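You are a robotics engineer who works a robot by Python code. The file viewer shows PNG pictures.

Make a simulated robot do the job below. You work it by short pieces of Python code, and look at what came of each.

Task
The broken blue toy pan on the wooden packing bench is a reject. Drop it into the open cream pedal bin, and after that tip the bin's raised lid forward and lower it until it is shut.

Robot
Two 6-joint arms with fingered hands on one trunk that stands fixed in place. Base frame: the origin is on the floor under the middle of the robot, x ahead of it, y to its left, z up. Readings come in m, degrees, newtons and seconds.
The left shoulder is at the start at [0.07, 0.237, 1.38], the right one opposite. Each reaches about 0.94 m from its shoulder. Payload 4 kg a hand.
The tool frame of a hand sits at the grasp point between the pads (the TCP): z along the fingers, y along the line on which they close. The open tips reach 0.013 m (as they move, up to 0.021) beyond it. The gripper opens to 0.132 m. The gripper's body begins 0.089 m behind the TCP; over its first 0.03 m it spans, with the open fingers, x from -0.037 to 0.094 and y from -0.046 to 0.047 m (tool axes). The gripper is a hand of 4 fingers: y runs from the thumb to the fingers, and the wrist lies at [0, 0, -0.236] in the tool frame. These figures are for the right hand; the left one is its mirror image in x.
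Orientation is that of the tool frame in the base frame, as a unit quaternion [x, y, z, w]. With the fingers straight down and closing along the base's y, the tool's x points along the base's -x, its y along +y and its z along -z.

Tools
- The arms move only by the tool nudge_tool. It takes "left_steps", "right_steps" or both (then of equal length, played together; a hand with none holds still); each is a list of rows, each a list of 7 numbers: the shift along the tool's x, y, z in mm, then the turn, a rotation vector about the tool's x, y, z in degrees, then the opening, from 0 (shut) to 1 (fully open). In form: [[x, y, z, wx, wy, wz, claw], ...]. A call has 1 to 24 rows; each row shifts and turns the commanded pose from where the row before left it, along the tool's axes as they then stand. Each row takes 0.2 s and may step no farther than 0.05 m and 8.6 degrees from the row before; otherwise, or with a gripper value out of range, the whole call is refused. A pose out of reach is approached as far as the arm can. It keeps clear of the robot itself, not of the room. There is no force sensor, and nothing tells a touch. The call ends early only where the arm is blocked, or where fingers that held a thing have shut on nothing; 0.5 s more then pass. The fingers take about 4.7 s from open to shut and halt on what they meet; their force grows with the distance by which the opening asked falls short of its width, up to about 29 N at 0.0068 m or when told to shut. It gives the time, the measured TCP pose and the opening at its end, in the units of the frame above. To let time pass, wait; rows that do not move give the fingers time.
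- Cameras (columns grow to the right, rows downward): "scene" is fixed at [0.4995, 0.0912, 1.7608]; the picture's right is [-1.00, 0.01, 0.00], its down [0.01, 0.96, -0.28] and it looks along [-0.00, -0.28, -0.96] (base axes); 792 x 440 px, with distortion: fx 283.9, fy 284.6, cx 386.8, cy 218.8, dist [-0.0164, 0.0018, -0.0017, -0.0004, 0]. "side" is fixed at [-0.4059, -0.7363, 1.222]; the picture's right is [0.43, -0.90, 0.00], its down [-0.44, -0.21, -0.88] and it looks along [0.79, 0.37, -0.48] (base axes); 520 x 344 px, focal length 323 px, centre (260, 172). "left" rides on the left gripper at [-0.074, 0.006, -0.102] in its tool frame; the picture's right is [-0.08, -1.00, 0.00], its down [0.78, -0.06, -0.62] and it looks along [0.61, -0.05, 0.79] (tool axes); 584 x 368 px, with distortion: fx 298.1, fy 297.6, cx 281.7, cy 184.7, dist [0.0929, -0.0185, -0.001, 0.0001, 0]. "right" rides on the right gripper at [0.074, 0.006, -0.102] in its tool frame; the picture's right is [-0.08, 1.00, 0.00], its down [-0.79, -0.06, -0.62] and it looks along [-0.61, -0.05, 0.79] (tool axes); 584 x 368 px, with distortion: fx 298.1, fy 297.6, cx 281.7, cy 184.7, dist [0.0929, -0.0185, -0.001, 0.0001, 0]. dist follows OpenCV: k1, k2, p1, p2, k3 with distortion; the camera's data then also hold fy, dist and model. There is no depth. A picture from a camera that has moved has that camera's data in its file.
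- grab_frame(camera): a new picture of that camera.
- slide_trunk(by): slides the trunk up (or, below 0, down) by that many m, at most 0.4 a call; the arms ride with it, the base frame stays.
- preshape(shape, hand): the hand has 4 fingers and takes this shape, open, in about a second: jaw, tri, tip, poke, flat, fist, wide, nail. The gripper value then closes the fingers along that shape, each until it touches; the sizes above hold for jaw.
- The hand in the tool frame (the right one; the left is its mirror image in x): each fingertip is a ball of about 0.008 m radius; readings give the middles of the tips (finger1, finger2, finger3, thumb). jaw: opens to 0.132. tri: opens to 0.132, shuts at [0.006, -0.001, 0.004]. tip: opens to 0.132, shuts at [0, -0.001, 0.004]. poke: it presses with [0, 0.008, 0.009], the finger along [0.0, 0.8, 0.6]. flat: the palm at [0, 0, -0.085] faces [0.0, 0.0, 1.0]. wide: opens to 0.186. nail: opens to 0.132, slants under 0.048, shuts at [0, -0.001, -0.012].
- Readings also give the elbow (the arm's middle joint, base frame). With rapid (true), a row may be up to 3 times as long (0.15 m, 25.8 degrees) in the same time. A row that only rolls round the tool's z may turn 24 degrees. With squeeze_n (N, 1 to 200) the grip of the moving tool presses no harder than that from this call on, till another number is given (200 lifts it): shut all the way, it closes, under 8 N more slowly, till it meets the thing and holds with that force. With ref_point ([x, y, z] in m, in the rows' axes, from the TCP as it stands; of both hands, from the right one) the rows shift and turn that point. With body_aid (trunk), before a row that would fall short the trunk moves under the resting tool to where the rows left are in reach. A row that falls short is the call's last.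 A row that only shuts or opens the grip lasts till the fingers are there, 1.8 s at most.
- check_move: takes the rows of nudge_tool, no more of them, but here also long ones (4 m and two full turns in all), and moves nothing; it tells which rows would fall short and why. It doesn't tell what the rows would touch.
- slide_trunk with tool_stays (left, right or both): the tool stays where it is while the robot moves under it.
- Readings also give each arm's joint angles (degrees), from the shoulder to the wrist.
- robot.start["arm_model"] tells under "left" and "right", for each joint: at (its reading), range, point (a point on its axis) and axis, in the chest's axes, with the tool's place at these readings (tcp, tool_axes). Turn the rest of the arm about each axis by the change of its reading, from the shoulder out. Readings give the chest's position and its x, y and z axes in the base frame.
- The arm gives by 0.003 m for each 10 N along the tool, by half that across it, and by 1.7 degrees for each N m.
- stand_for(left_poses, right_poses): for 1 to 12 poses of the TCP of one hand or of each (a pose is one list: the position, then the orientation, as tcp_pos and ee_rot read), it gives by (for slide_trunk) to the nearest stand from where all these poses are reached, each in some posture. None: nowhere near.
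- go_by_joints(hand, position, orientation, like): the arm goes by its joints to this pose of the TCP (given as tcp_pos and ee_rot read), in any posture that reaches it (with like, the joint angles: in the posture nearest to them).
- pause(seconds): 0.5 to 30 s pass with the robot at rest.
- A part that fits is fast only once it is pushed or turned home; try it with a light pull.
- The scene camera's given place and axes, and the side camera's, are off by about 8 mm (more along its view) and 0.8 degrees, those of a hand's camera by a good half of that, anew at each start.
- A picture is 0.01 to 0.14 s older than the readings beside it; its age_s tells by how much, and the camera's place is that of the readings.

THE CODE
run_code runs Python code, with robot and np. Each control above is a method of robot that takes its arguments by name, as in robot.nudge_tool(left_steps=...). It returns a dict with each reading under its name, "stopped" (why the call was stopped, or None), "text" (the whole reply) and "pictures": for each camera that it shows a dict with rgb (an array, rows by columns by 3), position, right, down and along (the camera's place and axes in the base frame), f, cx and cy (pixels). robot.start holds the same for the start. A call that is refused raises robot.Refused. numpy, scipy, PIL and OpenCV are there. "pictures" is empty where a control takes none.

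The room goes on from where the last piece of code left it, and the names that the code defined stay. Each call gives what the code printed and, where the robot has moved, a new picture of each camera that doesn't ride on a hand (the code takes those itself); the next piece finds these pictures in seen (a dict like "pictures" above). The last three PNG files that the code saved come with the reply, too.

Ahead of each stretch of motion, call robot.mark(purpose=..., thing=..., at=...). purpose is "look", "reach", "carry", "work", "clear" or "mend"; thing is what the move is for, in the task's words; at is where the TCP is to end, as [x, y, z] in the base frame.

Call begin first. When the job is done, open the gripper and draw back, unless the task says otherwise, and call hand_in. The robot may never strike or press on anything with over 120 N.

Request:
begin()

```text
The code runs in /workdir/runs/start0.
time: 0.0
left_tcp_pos: [0.6991, 0.2371, 0.9964]
left_ee_rot: [0.0, 1.0, -0.001, 0.0]
left_gripper_width: 0.1318
left_shape: jaw
left_fingertips: [[-0.0232, 0.0738, 0.0054], [-0.0003, 0.0739, 0.0046], [0.0225, 0.0737, 0.0049], [0.0001, -0.0757, 0.0048]]
left_joint angles: [49.2, 0.0, 0.0, 56.8, 0.0, -106.0, 90.0]
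left_elbow: [0.3607, 0.2366, 1.1681]
right_tcp_pos: [0.3941, -0.4684, 1.0085]
right_ee_rot: [0.0, 1.0, 0.0, 0.0]
right_gripper_width: 0.1318
right_shape: jaw
right_fingertips: [[0.0227, 0.0733, 0.0049], [0.0006, 0.0744, 0.0043], [-0.0231, 0.0736, 0.0051], [-0.0002, -0.075, 0.0043]]
right_joint angles: [-25.7, 94.7, 0.0, 116.6, -98.1, 65.1, 119.5]
right_elbow: [0.1114, -0.5953, 1.3933]
trunk travel left (down, up): [-0.862, 0.078]
chest position: [0.0009, -0.0017, 1.3793]
chest axes: [[1.0, -0.0002, -0.0003], [0.0002, 1.0, 0.0001], [0.0003, -0.0001, 1.0]]
at 0 s; pictures: scene, side
```

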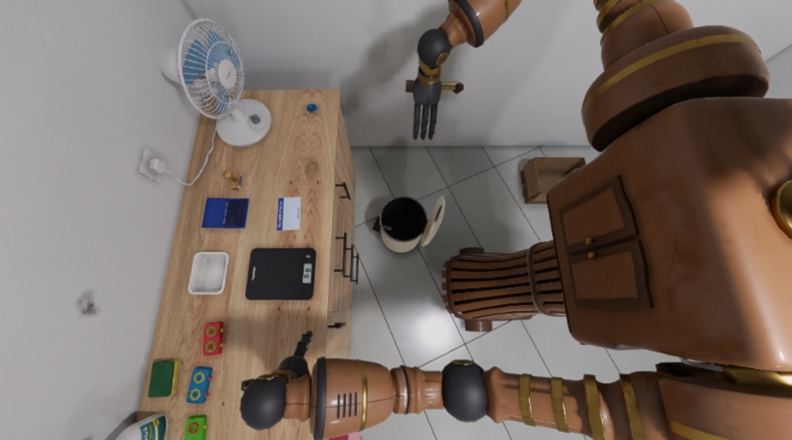

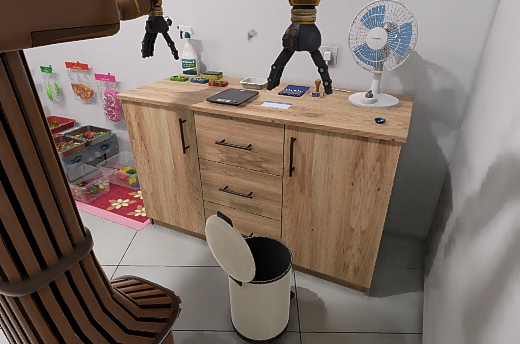

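```python
from PIL import Image
import cv2
S=robot.start
print(S.keys())
for k,p in S['pictures'].items():
    print(k,{a:b for a,b in p.items() if a!='rgb'})
print(S['arm_model'])
def crop(p,box,s,name):
    im=Image.fromarray(p['rgb']).crop(box)
    im=im.resize((int(im.width*s),int(im.height*s)),Image.BICUBIC); im.save(name)
crop(S['pictures']['scene'],(270,70,490,290),5,'a.png')
crop(S['pictures']['side'],(180,80,440,344),4,'b.png')
r=robot.grab_frame(camera='right')
print(r.keys(), r['text'])
crop(r['pictures']['right'],(0,0,584,368),2,'c.png')
```

```text
dict_keys(['stopped', 'text', 'time', 'left_tcp_pos', 'left_ee_rot', 'left_gripper_width', 'left_shape', 'left_fingertips', 'left_joint angles', 'left_elbow', 'right_tcp_pos', 'right_ee_rot', 'right_gripper_width', 'right_shape', 'right_fingertips', 'right_joint angles', 'right_elbow', 'trunk travel left (down, up)', 'chest position', 'chest axes', 'pictures', 'arm_model'])
scene {'position': array([0.4995, 0.0912, 1.7608]), 'right': array([-0.9999,  0.0115,  0.    ]), 'down': array([ 0.0111,  0.9597, -0.281 ]), 'along': array([-0.0032, -0.281 , -0.9597]), 'f': 283.9, 'cx': 386.8, 'cy': 218.8, 'fy': 284.6, 'dist': array([-0.0164,  0.0018, -0.0017, -0.0004,  0.    ]), 'model': 'radial', 'age_s': 0.05}
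right {'position': array([ 0.3216, -0.464 ,  1.1088]), 'right': array([7.880e-02, 9.969e-01, 7.000e-04]), 'down': array([ 0.7852, -0.0625,  0.6162]), 'along': array([ 0.6143, -0.048 , -0.7876]), 'f': 298.1, 'cx': 281.7, 'cy': 184.7, 'fy': 297.6, 'dist': array([ 0.0929, -0.0185, -0.001 ,  0.0001,  0.    ]), 'model': 'radial', 'age_s': 0.03}
left {'position': array([0.773 , 0.2417, 1.0969]), 'right': array([ 0.077 , -0.997 , -0.0016]), 'down': array([-0.7844, -0.0615,  0.6172]), 'along': array([-0.6154, -0.0462, -0.7869]), 'f': 298.1, 'cx': 281.7, 'cy': 184.7, 'fy': 297.6, 'dist': array([ 0.0929, -0.0185, -0.001 ,  0.0001,  0.    ]), 'model': 'radial', 'age_s': 0.024}
side {'position': array([-0.4059, -0.7363,  1.222 ]), 'right': array([ 0.4258, -0.9048,  0.    ]), 'down': array([-0.4362, -0.2053, -0.8761]), 'along': array([ 0.7927,  0.373 , -0.4821]), 'f': 323.1, 'cx': 260.0, 'cy': 172.0, 'age_s': 0.032}
{'left': {'at': [49.19, 0.02, 0.0, 56.85, 0.02, -106.03, 90.01], 'range': [[-66.0, 170.0], [-23.0, 147.0], [0.0, 0.0], [2.0, 144.0], [-164.0, 164.0], [-115.0, 115.0], [-172.0, 172.0]], 'point': [[0.0696, 0.1639, 0.0003], [0.0696, 0.2368, 0.0003], [0.151, 0.2369, -0.07], [0.3613, 0.2369, -0.2102], [0.475, 0.2369, -0.21], [0.6983, 0.237, -0.1458], [0.6983, 0.237, -0.2008]], 'axis': [[0.0, -1.0, 0.0001], [0.6533, 0.0001, 0.7571], [0.0, 0.0, 0.0], [0.0002, -1.0, -0.0001], [-0.961, -0.0002, -0.2765], [0.0001, -1.0, 0.0003], [-0.0004, 0.0003, 1.0]], 'slides': [False, False, False, False, False, False, False], 'tcp': [0.6983, 0.2369, -0.3821], 'tool_axes': [[-1.0, -0.0004, -0.0004], [-0.0004, 1.0, -0.0003], [0.0004, -0.0003, -1.0]]}, 'right': {'at': [-25.69, 94.73, 0.0, 116.61, -98.07, 65.11, 119.46], 'range': [[-66.0, 170.0], [-23.0, 147.0], [0.0, 0.0], [2.0, 144.0], [-164.0, 164.0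], [-115.0, 115.0], [-172.0, 172.0]], 'point': [[0.0696, -0.1637, 0.0003], [0.0696, -0.2366, 0.0003], [0.0734, -0.3438, 0.0083], [0.1105, -0.5938, 0.0134], [0.2105, -0.5729, -0.0366], [0.394, -0.4692, -0.1343], [0.394, -0.4692, -0.1893]], 'axis': [[0.0, -1.0, 0.0001], [-0.9013, 0.0, 0.4332], [0.0, 0.0, 0.0], [0.4317, 0.0825, 0.8982], [0.7899, 0.4463, -0.4206], [-0.4919, 0.8707, 0.0002], [0.0002, 0.0003, -1.0]], 'slides': [False, False, False, False, False, False, False], 'tcp': [0.394, -0.4691, -0.3706], 'tool_axes': [[-1.0, 0.0, -0.0002], [0.0, 1.0, 0.0003], [0.0002, 0.0003, -1.0]]}}
dict_keys(['stopped', 'text', 'taken', 'pictures']) taken
at 0 s; pictures: a.png, b.png, c.png
```

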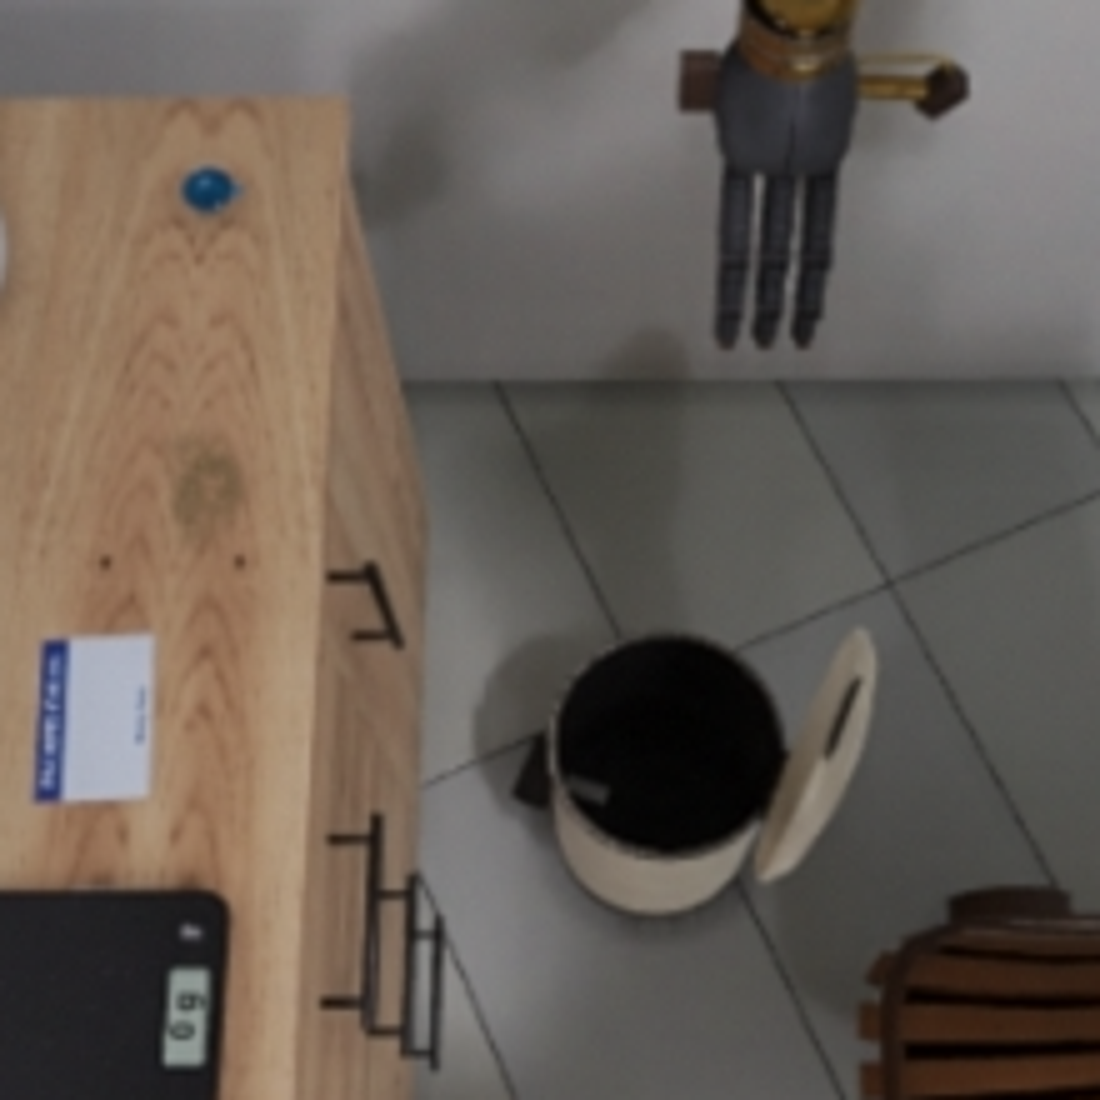

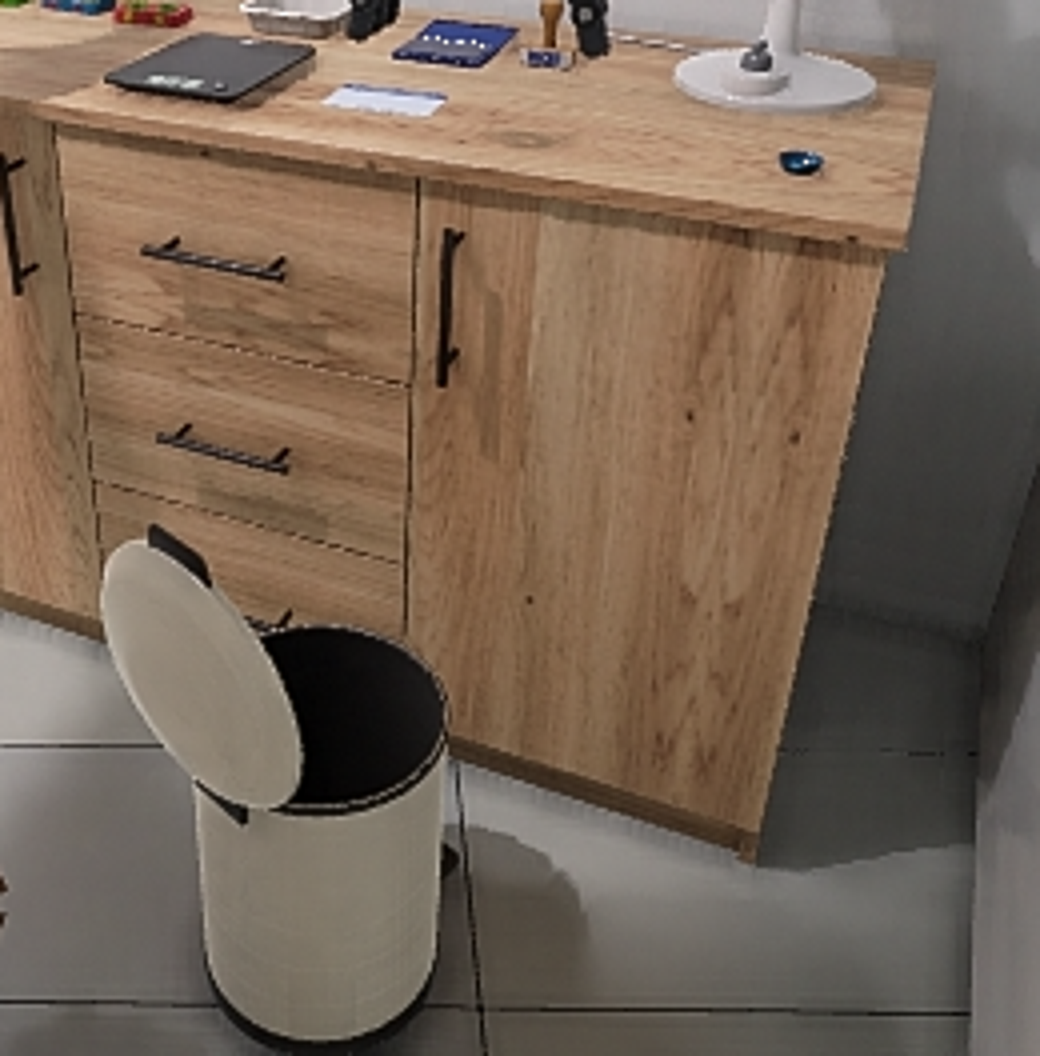

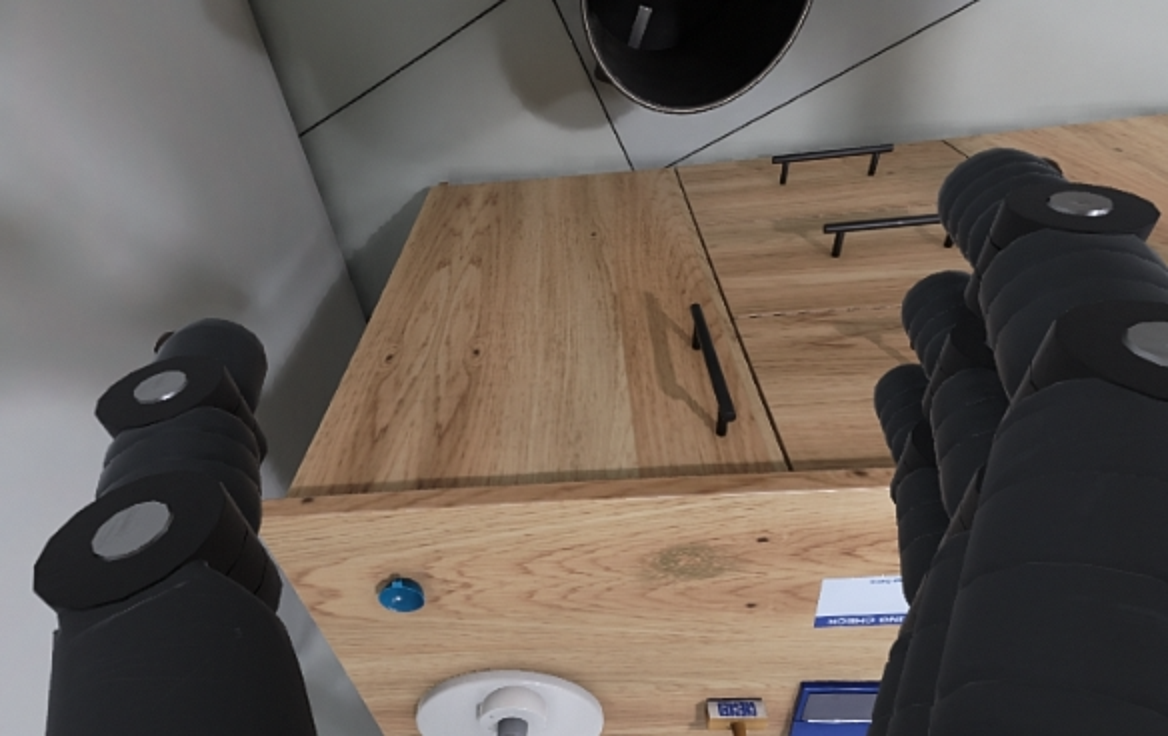

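```python
P0=S['pictures']
R0=r['pictures']['right']
def tile(items,name):
    ims=[]
    for p,box,s in items:
        im=Image.fromarray(p['rgb']).crop(box); ims.append(im.resize((int(im.width*s),int(im.height*s)),Image.BICUBIC))
    W=sum(i.width for i in ims);H=max(i.height for i in ims)
    o=Image.new('RGB',(W,H));x=0
    for i in ims:o.paste(i,(x,0));x+=i.width
    o.save(name)
tile([(P0['scene'],(297,93,327,123),16),(P0['side'],(365,105,395,135),16),(R0,(180,277,220,317),12)],'a.png')
crop(P0['scene'],(100,220,380,440),4.5,'b.png')
crop(P0['left'],(0,0,584,368),2,'c.png')
```

```text
at 0 s; pictures: a.png, b.png, c.png
```

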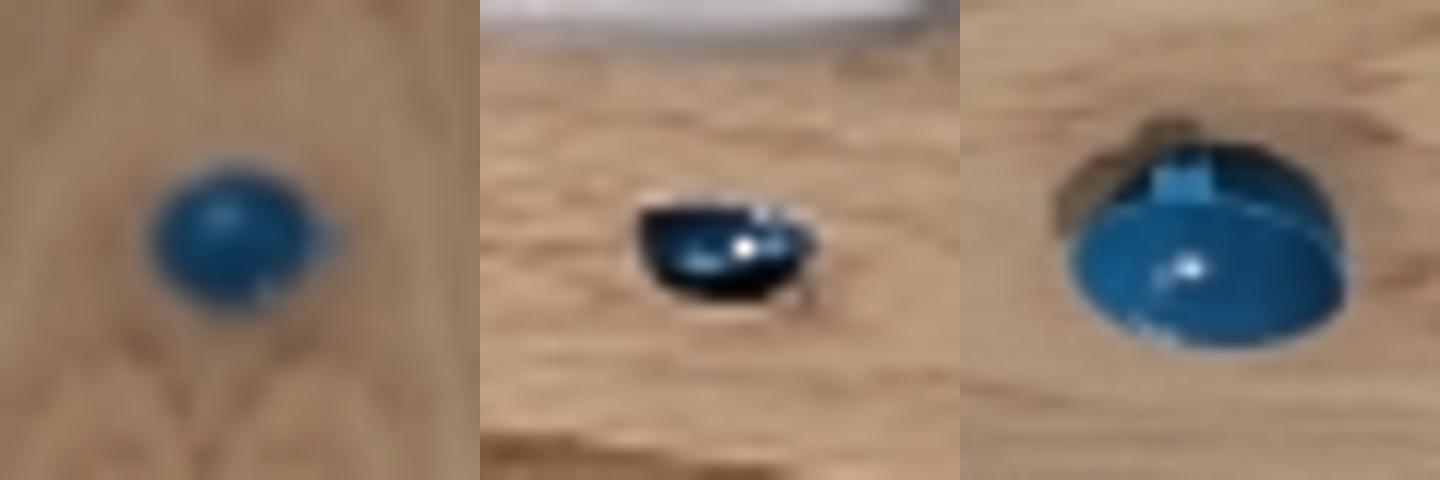

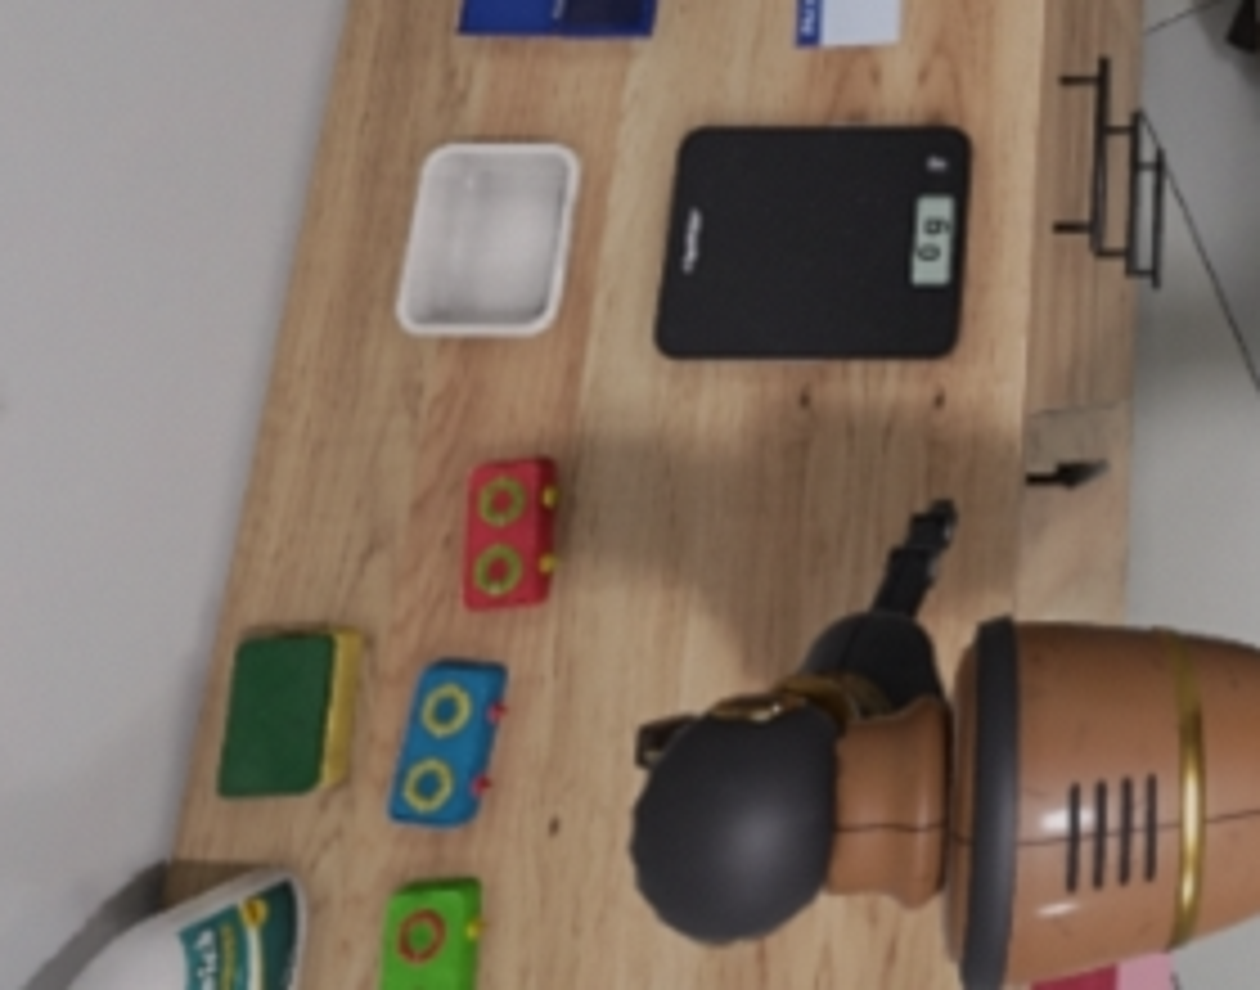

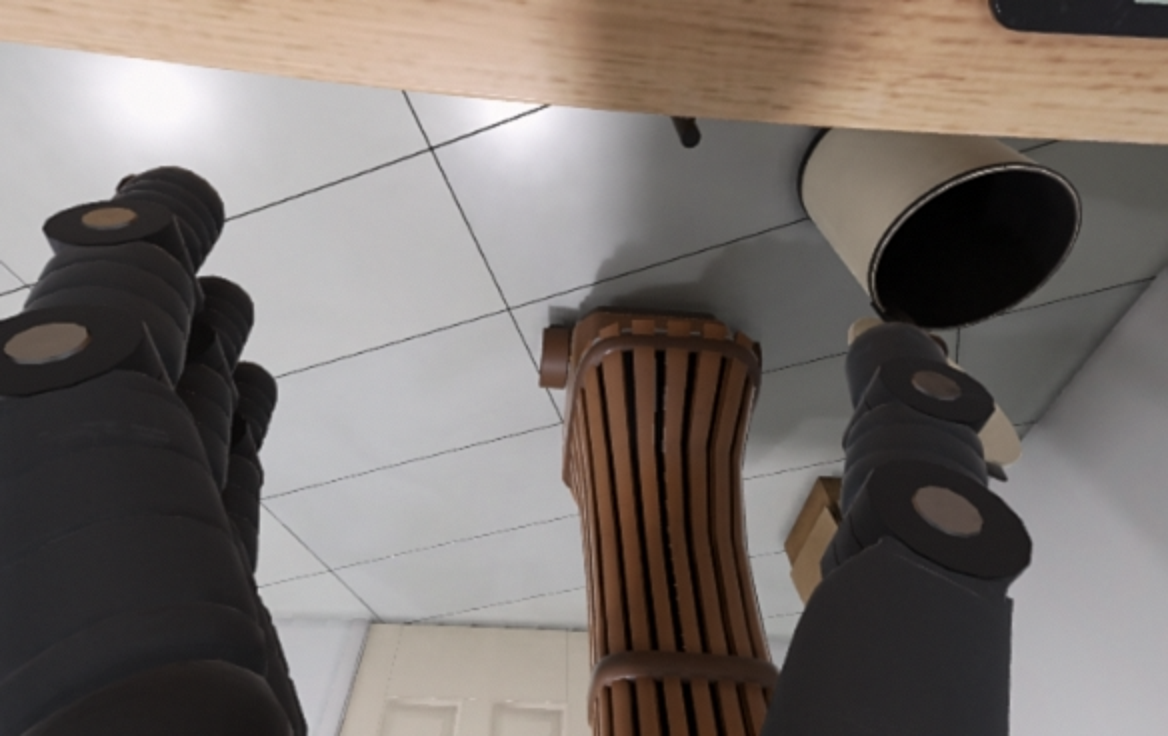

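```python
from scipy.spatial.transform import Rotation as Rot, Slerp
from scipy.optimize import least_squares
np.set_printoptions(precision=4,suppress=True,linewidth=150)
def KD(p):
    K=np.array([[p['f'],0,p['cx']],[0,p.get('fy',p['f']),p['cy']],[0,0,1.]]);D=np.array(p.get('dist',np.zeros(5)),float);return K,D
def RM(p): return np.array([p['right'],p['down'],p['along']],float)
def ray(p,uv):
    K,D=KD(p);n=cv2.undistortPoints(np.array([[uv]],float),K,D)[0,0]
    d=RM(p).T@np.array([n[0],n[1],1]);return np.array(p['position'],float),d/np.linalg.norm(d)
def proj(p,X):
    X=np.atleast_2d(np.array(X,float));K,D=KD(p);c=(X-p['position'])@RM(p).T
    return cv2.projectPoints(c,np.zeros(3),np.zeros(3),K,D)[0][:,0]
def tri(obs):
    A=np.zeros((3,3));b=np.zeros(3)
    for p,uv in obs:
        o,d=ray(p,uv);M=np.eye(3)-np.outer(d,d);A+=M;b+=M@o
    X=np.linalg.solve(A,b)
    return X,[np.round(proj(p,X)[0]-uv,1) for p,uv in obs]
def onz(p,uv,z):
    o,d=ray(p,uv);return o+d*(z-o[2])/d[2]
sc,sd,L0=P0['scene'],P0['side'],P0['left']
print('pan',tri([(sc,(311.2,107.3)),(sd,(379.9,119.6)),(R0,(200.4,299.2))]))
print('corner',tri([(sc,(339.5,89.3)),(sd,(407.5,137.5))]))
print('stain',tri([(sc,(311,167.5)),(sd,(310.5,114.5)),(R0,(344,280.5))]))
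print('card corner near right',tri([(sc,(300.5,196.3)),(sd,(288,108.8)),(R0,(410.5,289))]))
print('tab',tri([(sc,(438.5,213)),(sd,(225,216)),(L0,(498,237))]))
for nm,p in [('sc',sc),('sd',sd)]:
    for h in ['left','right']:
        Rr=Rot.from_quat(S[h+'_ee_rot']);print(nm,h,proj(p,Rr.apply(S[h+'_fingertips'])+S[h+'_tcp_pos']).round(1).tolist())
tile([(sc,(365,185,455,260),12)],'a.png')
tile([(sd,(195,200,305,344),8)],'b.png')
tile([(L0,(390,55,550,255),6)],'c.png')
```

```text
pan (array([ 0.7904, -0.6466,  0.8183]), [array([-0.8, -1.1]), array([-2.3,  1.2]), array([-2.7,  1.1])])
corner (array([ 0.6852, -0.7488,  0.8048]), [array([-0.7, -2.5]), array([-2.6,  1.7])])
stain (array([ 0.7765, -0.3934,  0.8057]), [array([-0.4, -1.1]), array([-1.2,  1. ]), array([-0.1,  1.3])])
card corner near right (array([ 0.8087, -0.282 ,  0.8045]), [array([-0.7, -1.5]), array([-2.3,  0.8]), array([-2.2,  1.3])])
tab (array([ 0.2833, -0.2806,  0.6144]), [array([-1.8, -3. ]), array([-3. ,  0.2]), array([-3.2, -0.4])])
sc left [[295.2, 397.5], [304.6, 397.6], [314.1, 397.4], [308.6, 331.4]]
sc right [[427.0, 134.7], [419.8, 135.0], [412.0, 134.9], [417.4, 93.9]]
sd left [[151.9, 55.2], [148.2, 55.8], [144.4, 56.7], [176.5, 58.4]]
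sd right [[268.5, 89.1], [271.4, 86.9], [275.1, 85.3], [326.2, 93.2]]
at 0 s; pictures: a.png, b.png, c.png
```

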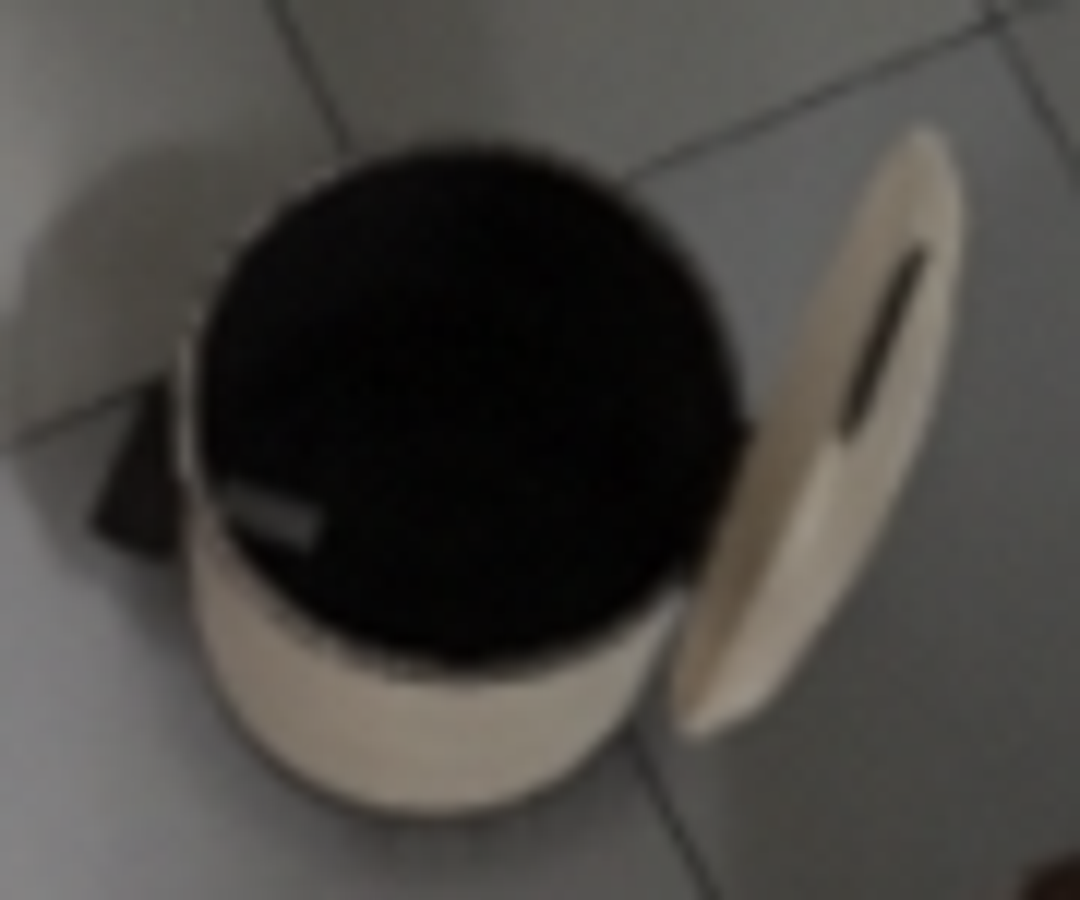

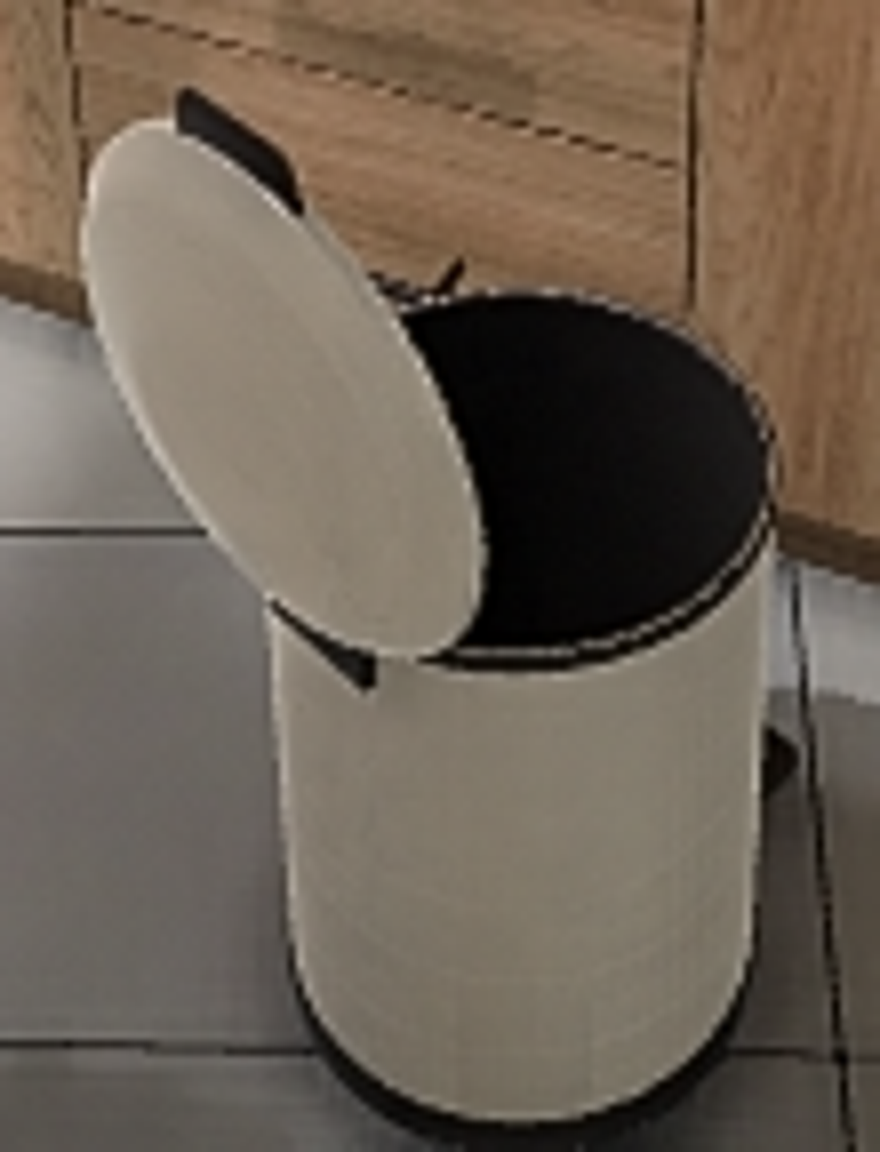

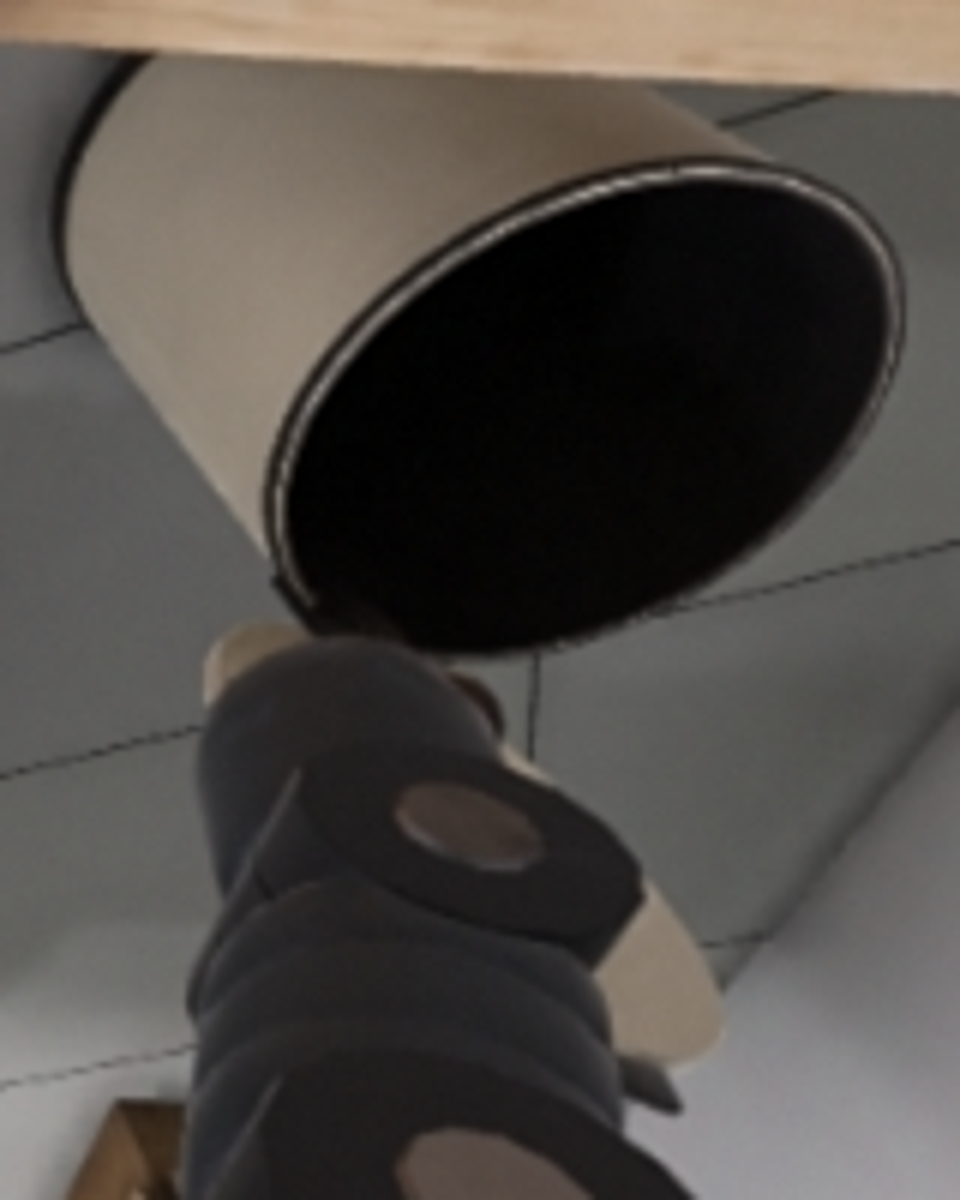

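```python
from PIL import ImageDraw
def over(p,box,s,pts=None,lines=None,gain=1):
    a=np.clip(255*(p['rgb']/255.)**(1/gain),0,255).astype(np.uint8)
    im=Image.fromarray(a).crop(box); im=im.resize((int(im.width*s),int(im.height*s)),Image.BICUBIC)
    d=ImageDraw.Draw(im)
    if pts is not None:
        for u in (proj(p,pts)-box[:2])*s: d.ellipse([u[0]-3,u[1]-3,u[0]+3,u[1]+3],fill='red')
    for l in (lines or []):
        d.line([tuple(u) for u in (proj(p,l)-box[:2])*s],fill='lime',width=1)
    return im
def cat(ims,name):
    W=sum(i.width for i in ims);H=max(i.height for i in ims)
    o=Image.new('RGB',(W,H));x=0
    for i in ims:o.paste(i,(x,0));x+=i.width
    o.save(name)
def tips(s,h): return Rot.from_quat(s[h+'_ee_rot']).apply(s[h+'_fingertips'])+s[h+'_tcp_pos']
T=np.vstack([tips(S,'left'),tips(S,'right')])
cat([over(sc,(400,105,450,150),12,T,gain=1.6),over(sc,(285,315,330,360),12,T,gain=1.6)],'a.png')
cat([over(sd,(255,60,345,105),10,T,gain=1.6),over(sd,(135,30,190,75),10,T,gain=1.6)],'b.png')
cat([over(sc,(330,130,600,440),3.5)],'c.png')
for p,uv in [(sc,(447.6,186.6)),(L0,(216,74)),(L0,(254.5,154)),(sd,(195+842/8,200+1058/8)),(sd,(118,265))]: print(onz(p,uv,0))
```

```text
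[ 0.0843 -0.6434  0.    ]
[0.3988 0.4502 0.    ]
[0.0742 0.3074 0.    ]
[ 0.4332 -0.525   0.    ]
[0.3929 0.4479 0.    ]
at 0 s; pictures: a.png, b.png, c.png
```

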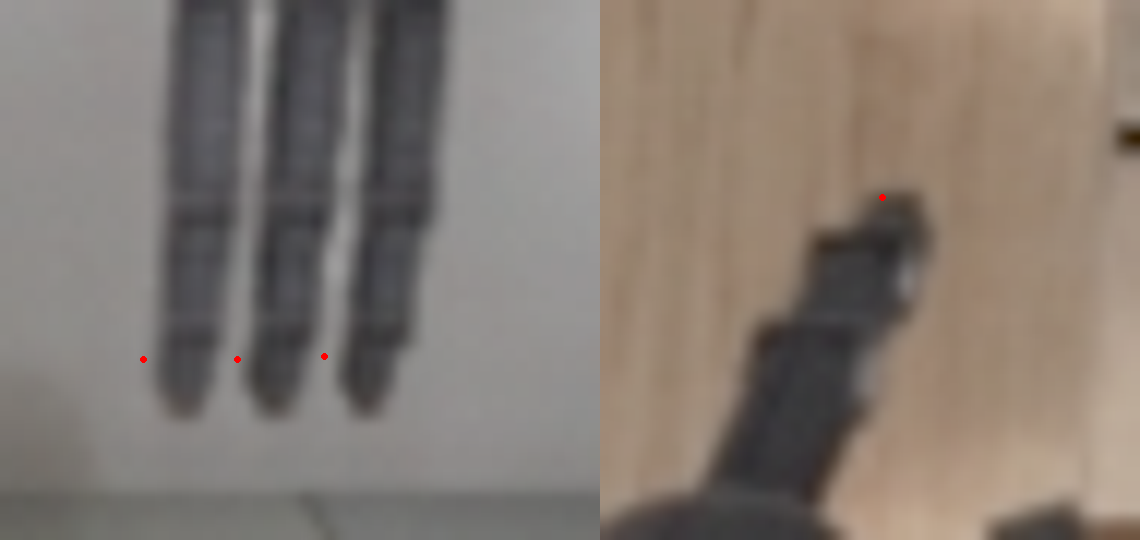

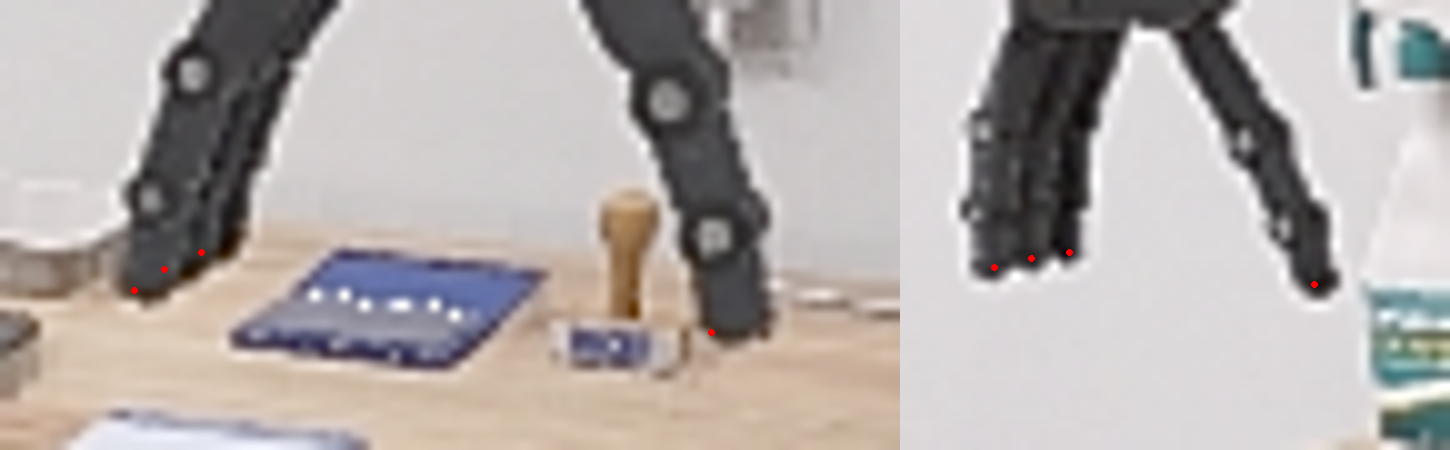

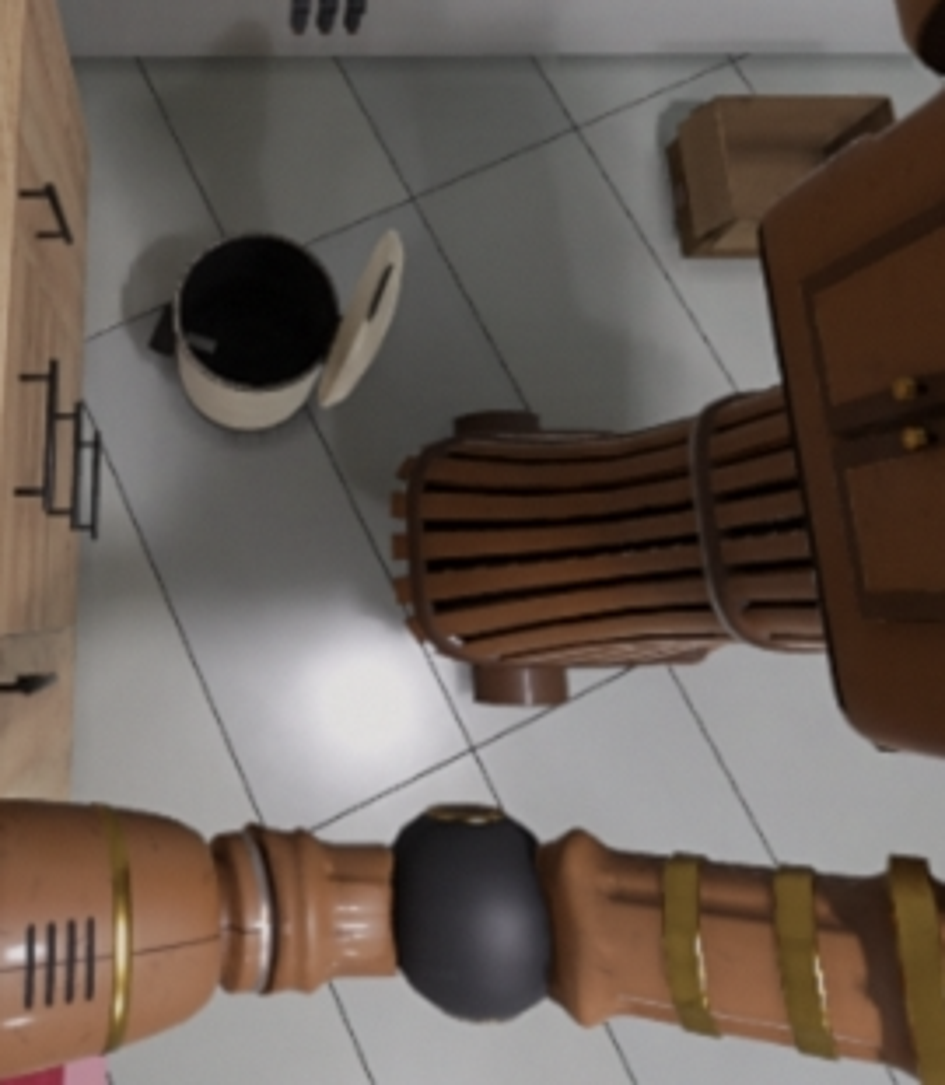

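```python
def adj(p,e):
    q=dict(p);M=RM(p);M=M/np.linalg.norm(M,axis=1,keepdims=True)
    q['position']=p['position']+M.T@e[:3]
    M2=Rot.from_rotvec(e[3:]).as_matrix()@M
    q['right'],q['down'],q['along']=M2;return q
def px(l,o,s): return np.array(l,float)/s+o
cams0={'sc':sc,'sd':sd,'L':L0,'R':R0}
known=[('sc',T[4],px((367,390),(400,105),12)),('sc',T[5],px((275,390),(400,105),12)),('sc',T[6],px((186,390),(400,105),12)),
('sc',T[3],px((895-600,220),(285,315),12)),
('sd',T[4],px((148,272),(255,60),10)),('sd',T[6],px((215,232),(255,60),10)),('sd',T[7],px((732,314),(255,60),10)),
('sd',T[3],px((1318-900,278),(135,30),10)),('sd',T[2],px((992-900,260),(135,30),10))]
feat={'pan':([('sc',(311.5,108)),('sd',(380.2,119.8)),('R',(200.8,299.6))],None),
'corner':([('sc',(339.7,89.5)),('sd',(407.5,137.5))],'b'),
'stain':([('sc',(311.4,167.8)),('sd',(310.7,114.7)),('R',(344,280.5))],'b'),
'card':([('sc',(300.7,196.5)),('sd',(288.3,109)),('R',(410.7,289.2))],'b'),
'card2':([('sc',(278.5,198.2)),('sd',(292.2,103.3)),('R',(407,314))],'b'),
'k1':([('sc',(318,182.3)),('R',(381.5,270))],'b'),
'k2':([('sc',(291,182.6)),('R',(375.5,302.5))],'b'),
'f1':([('L',(216,74.2)),('sd',(118,265.7))],0),
'f2':([('L',(254.5,154.2)),('sc',px((472,749),(330,130),3.5))],0),
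'f3':([('sd',(195+842/8,200+1058/8))],0),
'h1':([('sc',px((370,565),(270,70),5)),('sd',px((448,230),(180,80),4)),('R',(364.5,209.5))],None),
'h2':([('sc',px((400,647),(270,70),5)),('sd',px((442,386),(180,80),4)),('R',(347.5,152.5))],None),
'tabR':([('sc',px((922,248),(365,185),12)),('sd',px((288,162),(195,200),8)),('L',px((680,1112),(390,55),6))],None),
'tabL':([('sc',px((845,440),(365,185),12)),('sd',px((183,90),(195,200),8))],None),
}
rim={'sc':px([(185,400),(230,255),(330,175),(470,140),(620,185),(710,290),(745,400),(620,625),(470,675),(330,640),(230,555)],(365,185),12),
'sd':px([(420,305),(530,290),(640,308),(720,360),(772,460),(740,555),(660,618),(560,650),(480,655)],(195,200),8),
'L':px([(280,500),(320,385),(420,285),(540,210),(680,172),(800,187),(870,240),(895,320),(860,430),(760,545),(650,615),(520,655),(290,580)],(390,55),6),
'R':px([(583,10),(602,65),(640,100),(690,110),(740,95),(785,53),(810,5)],(0,0),2)}
fn=list(feat);cn=list(cams0)
def unpack(x):
    C={c:adj(cams0[c],x[6*i:6*i+6]) for i,c in enumerate(cn)}
    return C,x[24],x[25:29],x[29:].reshape(-1,3)
def res(x):
    C,zb,b,F=unpack(x);o=[]
    for i,c in enumerate(cn):
        k=1 if c in('sc','sd') else .55
        o+=list(x[6*i:6*i+3]/(np.array([.006,.006,.01])*k))+list(x[6*i+3:6*i+6]/(np.radians(.55)*k))
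    for c,X,uv in known:o+=list((proj(C[c],X)[0]-uv)/.6)
    for n,X in zip(fn,F):
        ob,z=feat[n]
        for c,uv in ob:o+=list((proj(C[c],X)[0]-uv)/.6)
        if z is not None:o.append((X[2]-(zb if z=='b' else z))/.001)
    for c,us in rim.items():
        for uv in us:
            X=onz(C[c],uv,b[2]);o.append((np.linalg.norm(X[:2]-b[:2])-b[3])/.003)
    return np.array(o)
F0=[tri([(cams0[c],np.array(uv)) for c,uv in feat[n][0]])[0] if len(feat[n][0])>1 else onz(sd,feat[n][0][0][1],0) for n in fn]
x0=np.r_[np.zeros(24),.805,.42,-.3,.4,.11,np.ravel(F0)]
so=least_squares(res,x0,loss='soft_l1',x_scale=.01)
C,zb,BIN,F=unpack(so.x);E={c:so.x[6*i:6*i+6] for i,c in enumerate(cn)}
print(so.cost,len(so.fun),np.abs(so.fun).max());print(E);print(zb,BIN)
for n,X in zip(fn,F):print(n,X)
print('wall',onz(C['sc'],(400,146),0),onz(C['sc'],(520,145.5),0))
print('fan base',onz(C['sc'],(243,122),zb+.01),onz(C['sc'],(271,122),zb+.01), 'fan hub',tri([(C['sc'],np.array((228,74))),(C['sd'],np.array((377,37)))]))
print('edge',onz(C['sc'],(326,350),zb),onz(C['sc'],(334,200),zb))
for uv in [(189,298.5),(212.3,300.5),(200,293.3),(202,306),(198.5,290.8)]:print(onz(C['R'],uv,F[0][2]))
cat([over(C['R'],(0,0,584,368),2,T[4:])],'a.png')
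```

```text
14.237657365361425 159 1.9348690296947288
{'sc': array([-0.0011,  0.0001,  0.0031, -0.0083,  0.0073,  0.0105]), 'sd': array([-0.0062,  0.002 ,  0.0036,  0.0015, -0.0009, -0.0072]), 'L': array([ 0.0001,  0.0006, -0.0058,  0.0063, -0.0013,  0.0061]), 'R': array([-0.0026,  0.0014,  0.0019,  0.002 ,  0.0067,  0.002 ])}
0.7991458591424994 [ 0.4194 -0.3371  0.3468  0.1205]
pan [ 0.8027 -0.6513  0.812 ]
corner [ 0.6979 -0.7517  0.799 ]
stain [ 0.7853 -0.3974  0.799 ]
card [ 0.816  -0.2824  0.7992]
card2 [ 0.8966 -0.2757  0.7994]
k1 [ 0.7578 -0.3379  0.7993]
k2 [ 0.8566 -0.3377  0.799 ]
f1 [ 0.3896  0.4525 -0.0001]
f2 [ 0.0612  0.3076 -0.    ]
f3 [ 0.4249 -0.5173  0.    ]
h1 [ 0.6716 -0.3602  0.7427]
h2 [ 0.6696 -0.3594  0.5705]
tabR [ 0.2704 -0.313   0.6154]
tabL [ 0.3017 -0.2458  0.6079]
wall [ 0.4159 -0.9716  0.    ] [-0.4279 -0.9755  0.    ]
fan base [ 1.0681 -0.5906  0.8091] [ 0.9576 -0.59    0.8091] fan hub (array([ 0.9836, -0.5731,  1.0705]), [array([-0.1, -0.3]), array([-0.2,  0.2])])
edge [0.6937 0.2271 0.7991] [ 0.695  -0.2695  0.7991]
[ 0.7975 -0.6711  0.812 ]
[ 0.8078 -0.6321  0.812 ]
[ 0.7838 -0.6483  0.812 ]
[ 0.8235 -0.6543  0.812 ]
[ 0.7761 -0.6491  0.812 ]
at 0 s; pictures: a.png
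```

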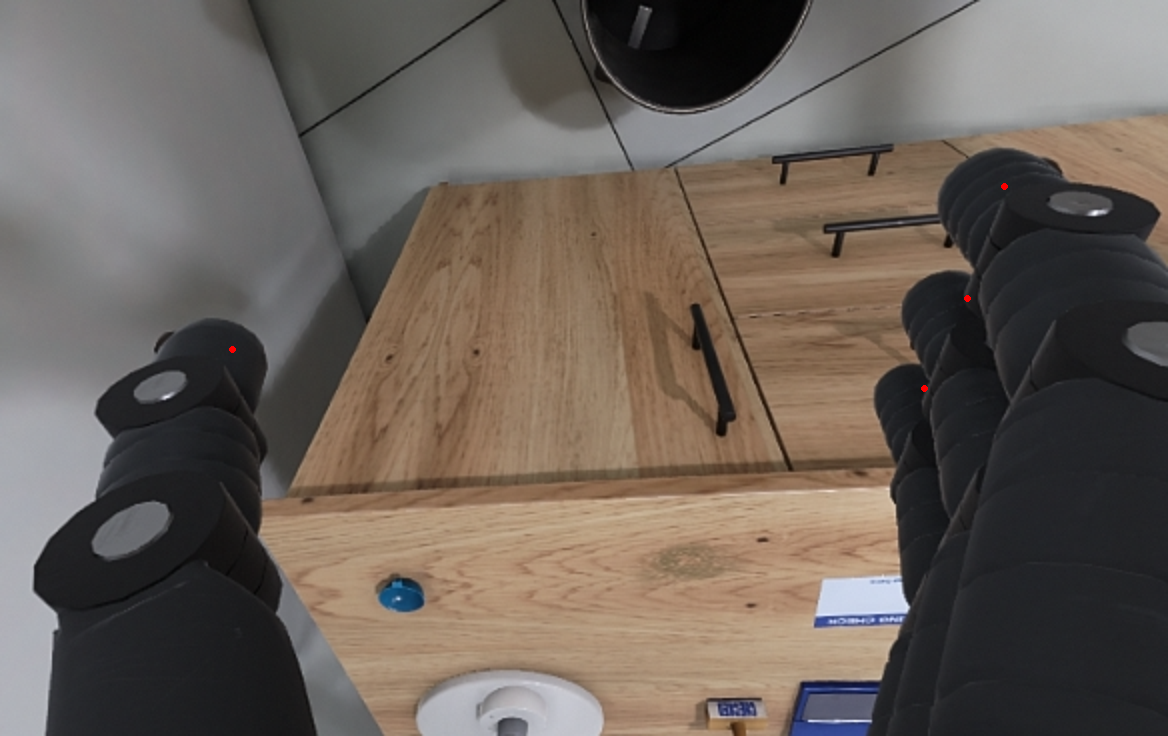

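```python
known2=[('R',T[4],(495,98.5)),('R',T[5],(472.5,156)),('R',T[6],(456,200)),('R',T[7],(108.5,182))]
def res2(x):
    C,_,_,_=unpack(x)
    return np.r_[res(x),np.ravel([(proj(C[c],X)[0]-uv)/3 for c,X,uv in known2])]
so=least_squares(res2,so.x,loss='soft_l1',x_scale=.01)
C,zb,BIN,F=unpack(so.x);E={c:so.x[6*i:6*i+6] for i,c in enumerate(cn)}
FF=dict(zip(fn,F))
print(so.cost,E['R'],zb,BIN,FF['pan'],FF['tabR'],FF['tabL'])
# arm model
def mk(h):
    m=S['arm_model'][h];return {k:np.array(v,float) for k,v in m.items()}
AM={h:mk(h) for h in('left','right')}
def rod(a,t):
    K=np.array([[0,-a[2],a[1]],[a[2],0,-a[0]],[-a[1],a[0],0]]);return np.eye(3)+np.sin(t)*K+(1-np.cos(t))*K@K
def fk(h,q,zs):
    m=AM[h];Rr=np.eye(3);t=np.array([0,0,zs]);pts=[]
    for i in range(7):
        pts.append(Rr@m['point'][i]+t)
        if i==2:continue
        a=m['axis'][i]/np.linalg.norm(m['axis'][i]);Ri=rod(a,np.radians(q[i]-m['at'][i]))
        t=t+Rr@(m['point'][i]-Ri@m['point'][i]);Rr=Rr@Ri
    return Rr@m['tcp']+t,Rr@m['tool_axes'].T,np.array(pts)
IDX=[0,1,3,4,5,6]
def ik(h,p,Rm,zs,q0):
    m=AM[h];lo,hi=m['range'][IDX].T
    def f(x):
        q=np.zeros(7);q[IDX]=x;a,b,_=fk(h,q,zs)
        return np.r_[(a-p),.2*Rot.from_matrix(b@Rm.T).as_rotvec()]*1000
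    s=least_squares(f,np.clip(np.array(q0,float)[IDX],lo+.01,hi-.01),bounds=(lo,hi),max_nfev=60)
    q=np.zeros(7);q[IDX]=s.x;return q,np.linalg.norm(s.fun)
def Rtool(az,tilt,roll=0):
    # fingers tilted from straight down toward azimuth az; roll about tool z
    return (Rot.from_euler('z',az,degrees=True)*Rot.from_euler('y',180-tilt,degrees=True)*Rot.from_euler('z',roll,degrees=True)).as_matrix()
def Q(Rm):return Rot.from_matrix(Rm).as_quat().tolist()
pg=np.array([*FF['pan'][:2],zb+.013])
for zs in(1.2,1.1,.98):
  for tilt in(36,38,40,43,46,50):
    q,e=ik('right',pg,Rtool(-29.5,tilt),zs,[70,30,0,35,0,-60,90]);print(zs,tilt,q.round(0),round(e,1))
for tilt in (0,30,36,38,40,45):
    print(tilt,robot.stand_for(right_poses=[list(pg)+Q(Rtool(-29.5,tilt))])['text'])
```

```text
16.61793271577986 [ 0.0009 -0.0012  0.002   0.0041  0.0114  0.    ] 0.7981094275357397 [ 0.4188 -0.3363  0.3464  0.1205] [ 0.8024 -0.6511  0.8108] [ 0.2701 -0.3124  0.6154] [ 0.3012 -0.2452  0.608 ]
1.2 36 [ 65.  28.   0.  10.  11. -39. -88.] 22.6
1.2 38 [ 65.  28.   0.  10.  11. -37. -88.] 18.8
1.2 40 [ 65.  28.   0.  10.  11. -35. -88.] 15.2
1.2 43 [ 64.  28.   0.  10.  11. -33. -88.] 10.0
1.2 46 [ 63.  28.   0.  10.  11. -30. -88.] 5.1
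1.2 50 [ 59.  28.   0.  15.  11. -28. -86.] 0.0
1.1 36 [ 75.  29.   0.  10.   7. -50. -89.] 5.3
1.1 38 [ 75.  29.   0.  10.   7. -49. -89.] 0.9
1.1 40 [ 67.  30.   0.  23.   9. -53. -87.] 0.0
1.1 43 [ 61.  30.   0.  32.  11. -53. -85.] 0.0
1.1 46 [ 57.  31.   0.  37.  11. -52. -83.] 0.0
1.1 50 [ 53.  31.   0.  43.  11. -49. -81.] 0.0
0.98 36 [ 86.  30.   0.  10.   2. -61. -90.] 0.3
0.98 38 [ 77.  30.   0.  26.   6. -66. -88.] 0.0
0.98 40 [ 73.  31.   0.  32.   7. -67. -87.] 0.0
0.98 43 [ 68.  31.   0.  39.   9. -67. -86.] 0.0
0.98 46 [ 64.  32.   0.  44.  10. -66. -84.] 0.0
0.98 50 [ 60.  33.   0.  50.  11. -63. -83.] 0.0
0 by: None
30 by: None
36 by: None
38 by: None
40 by: None
45 by: None
at 0 s; pictures: scene, side
```

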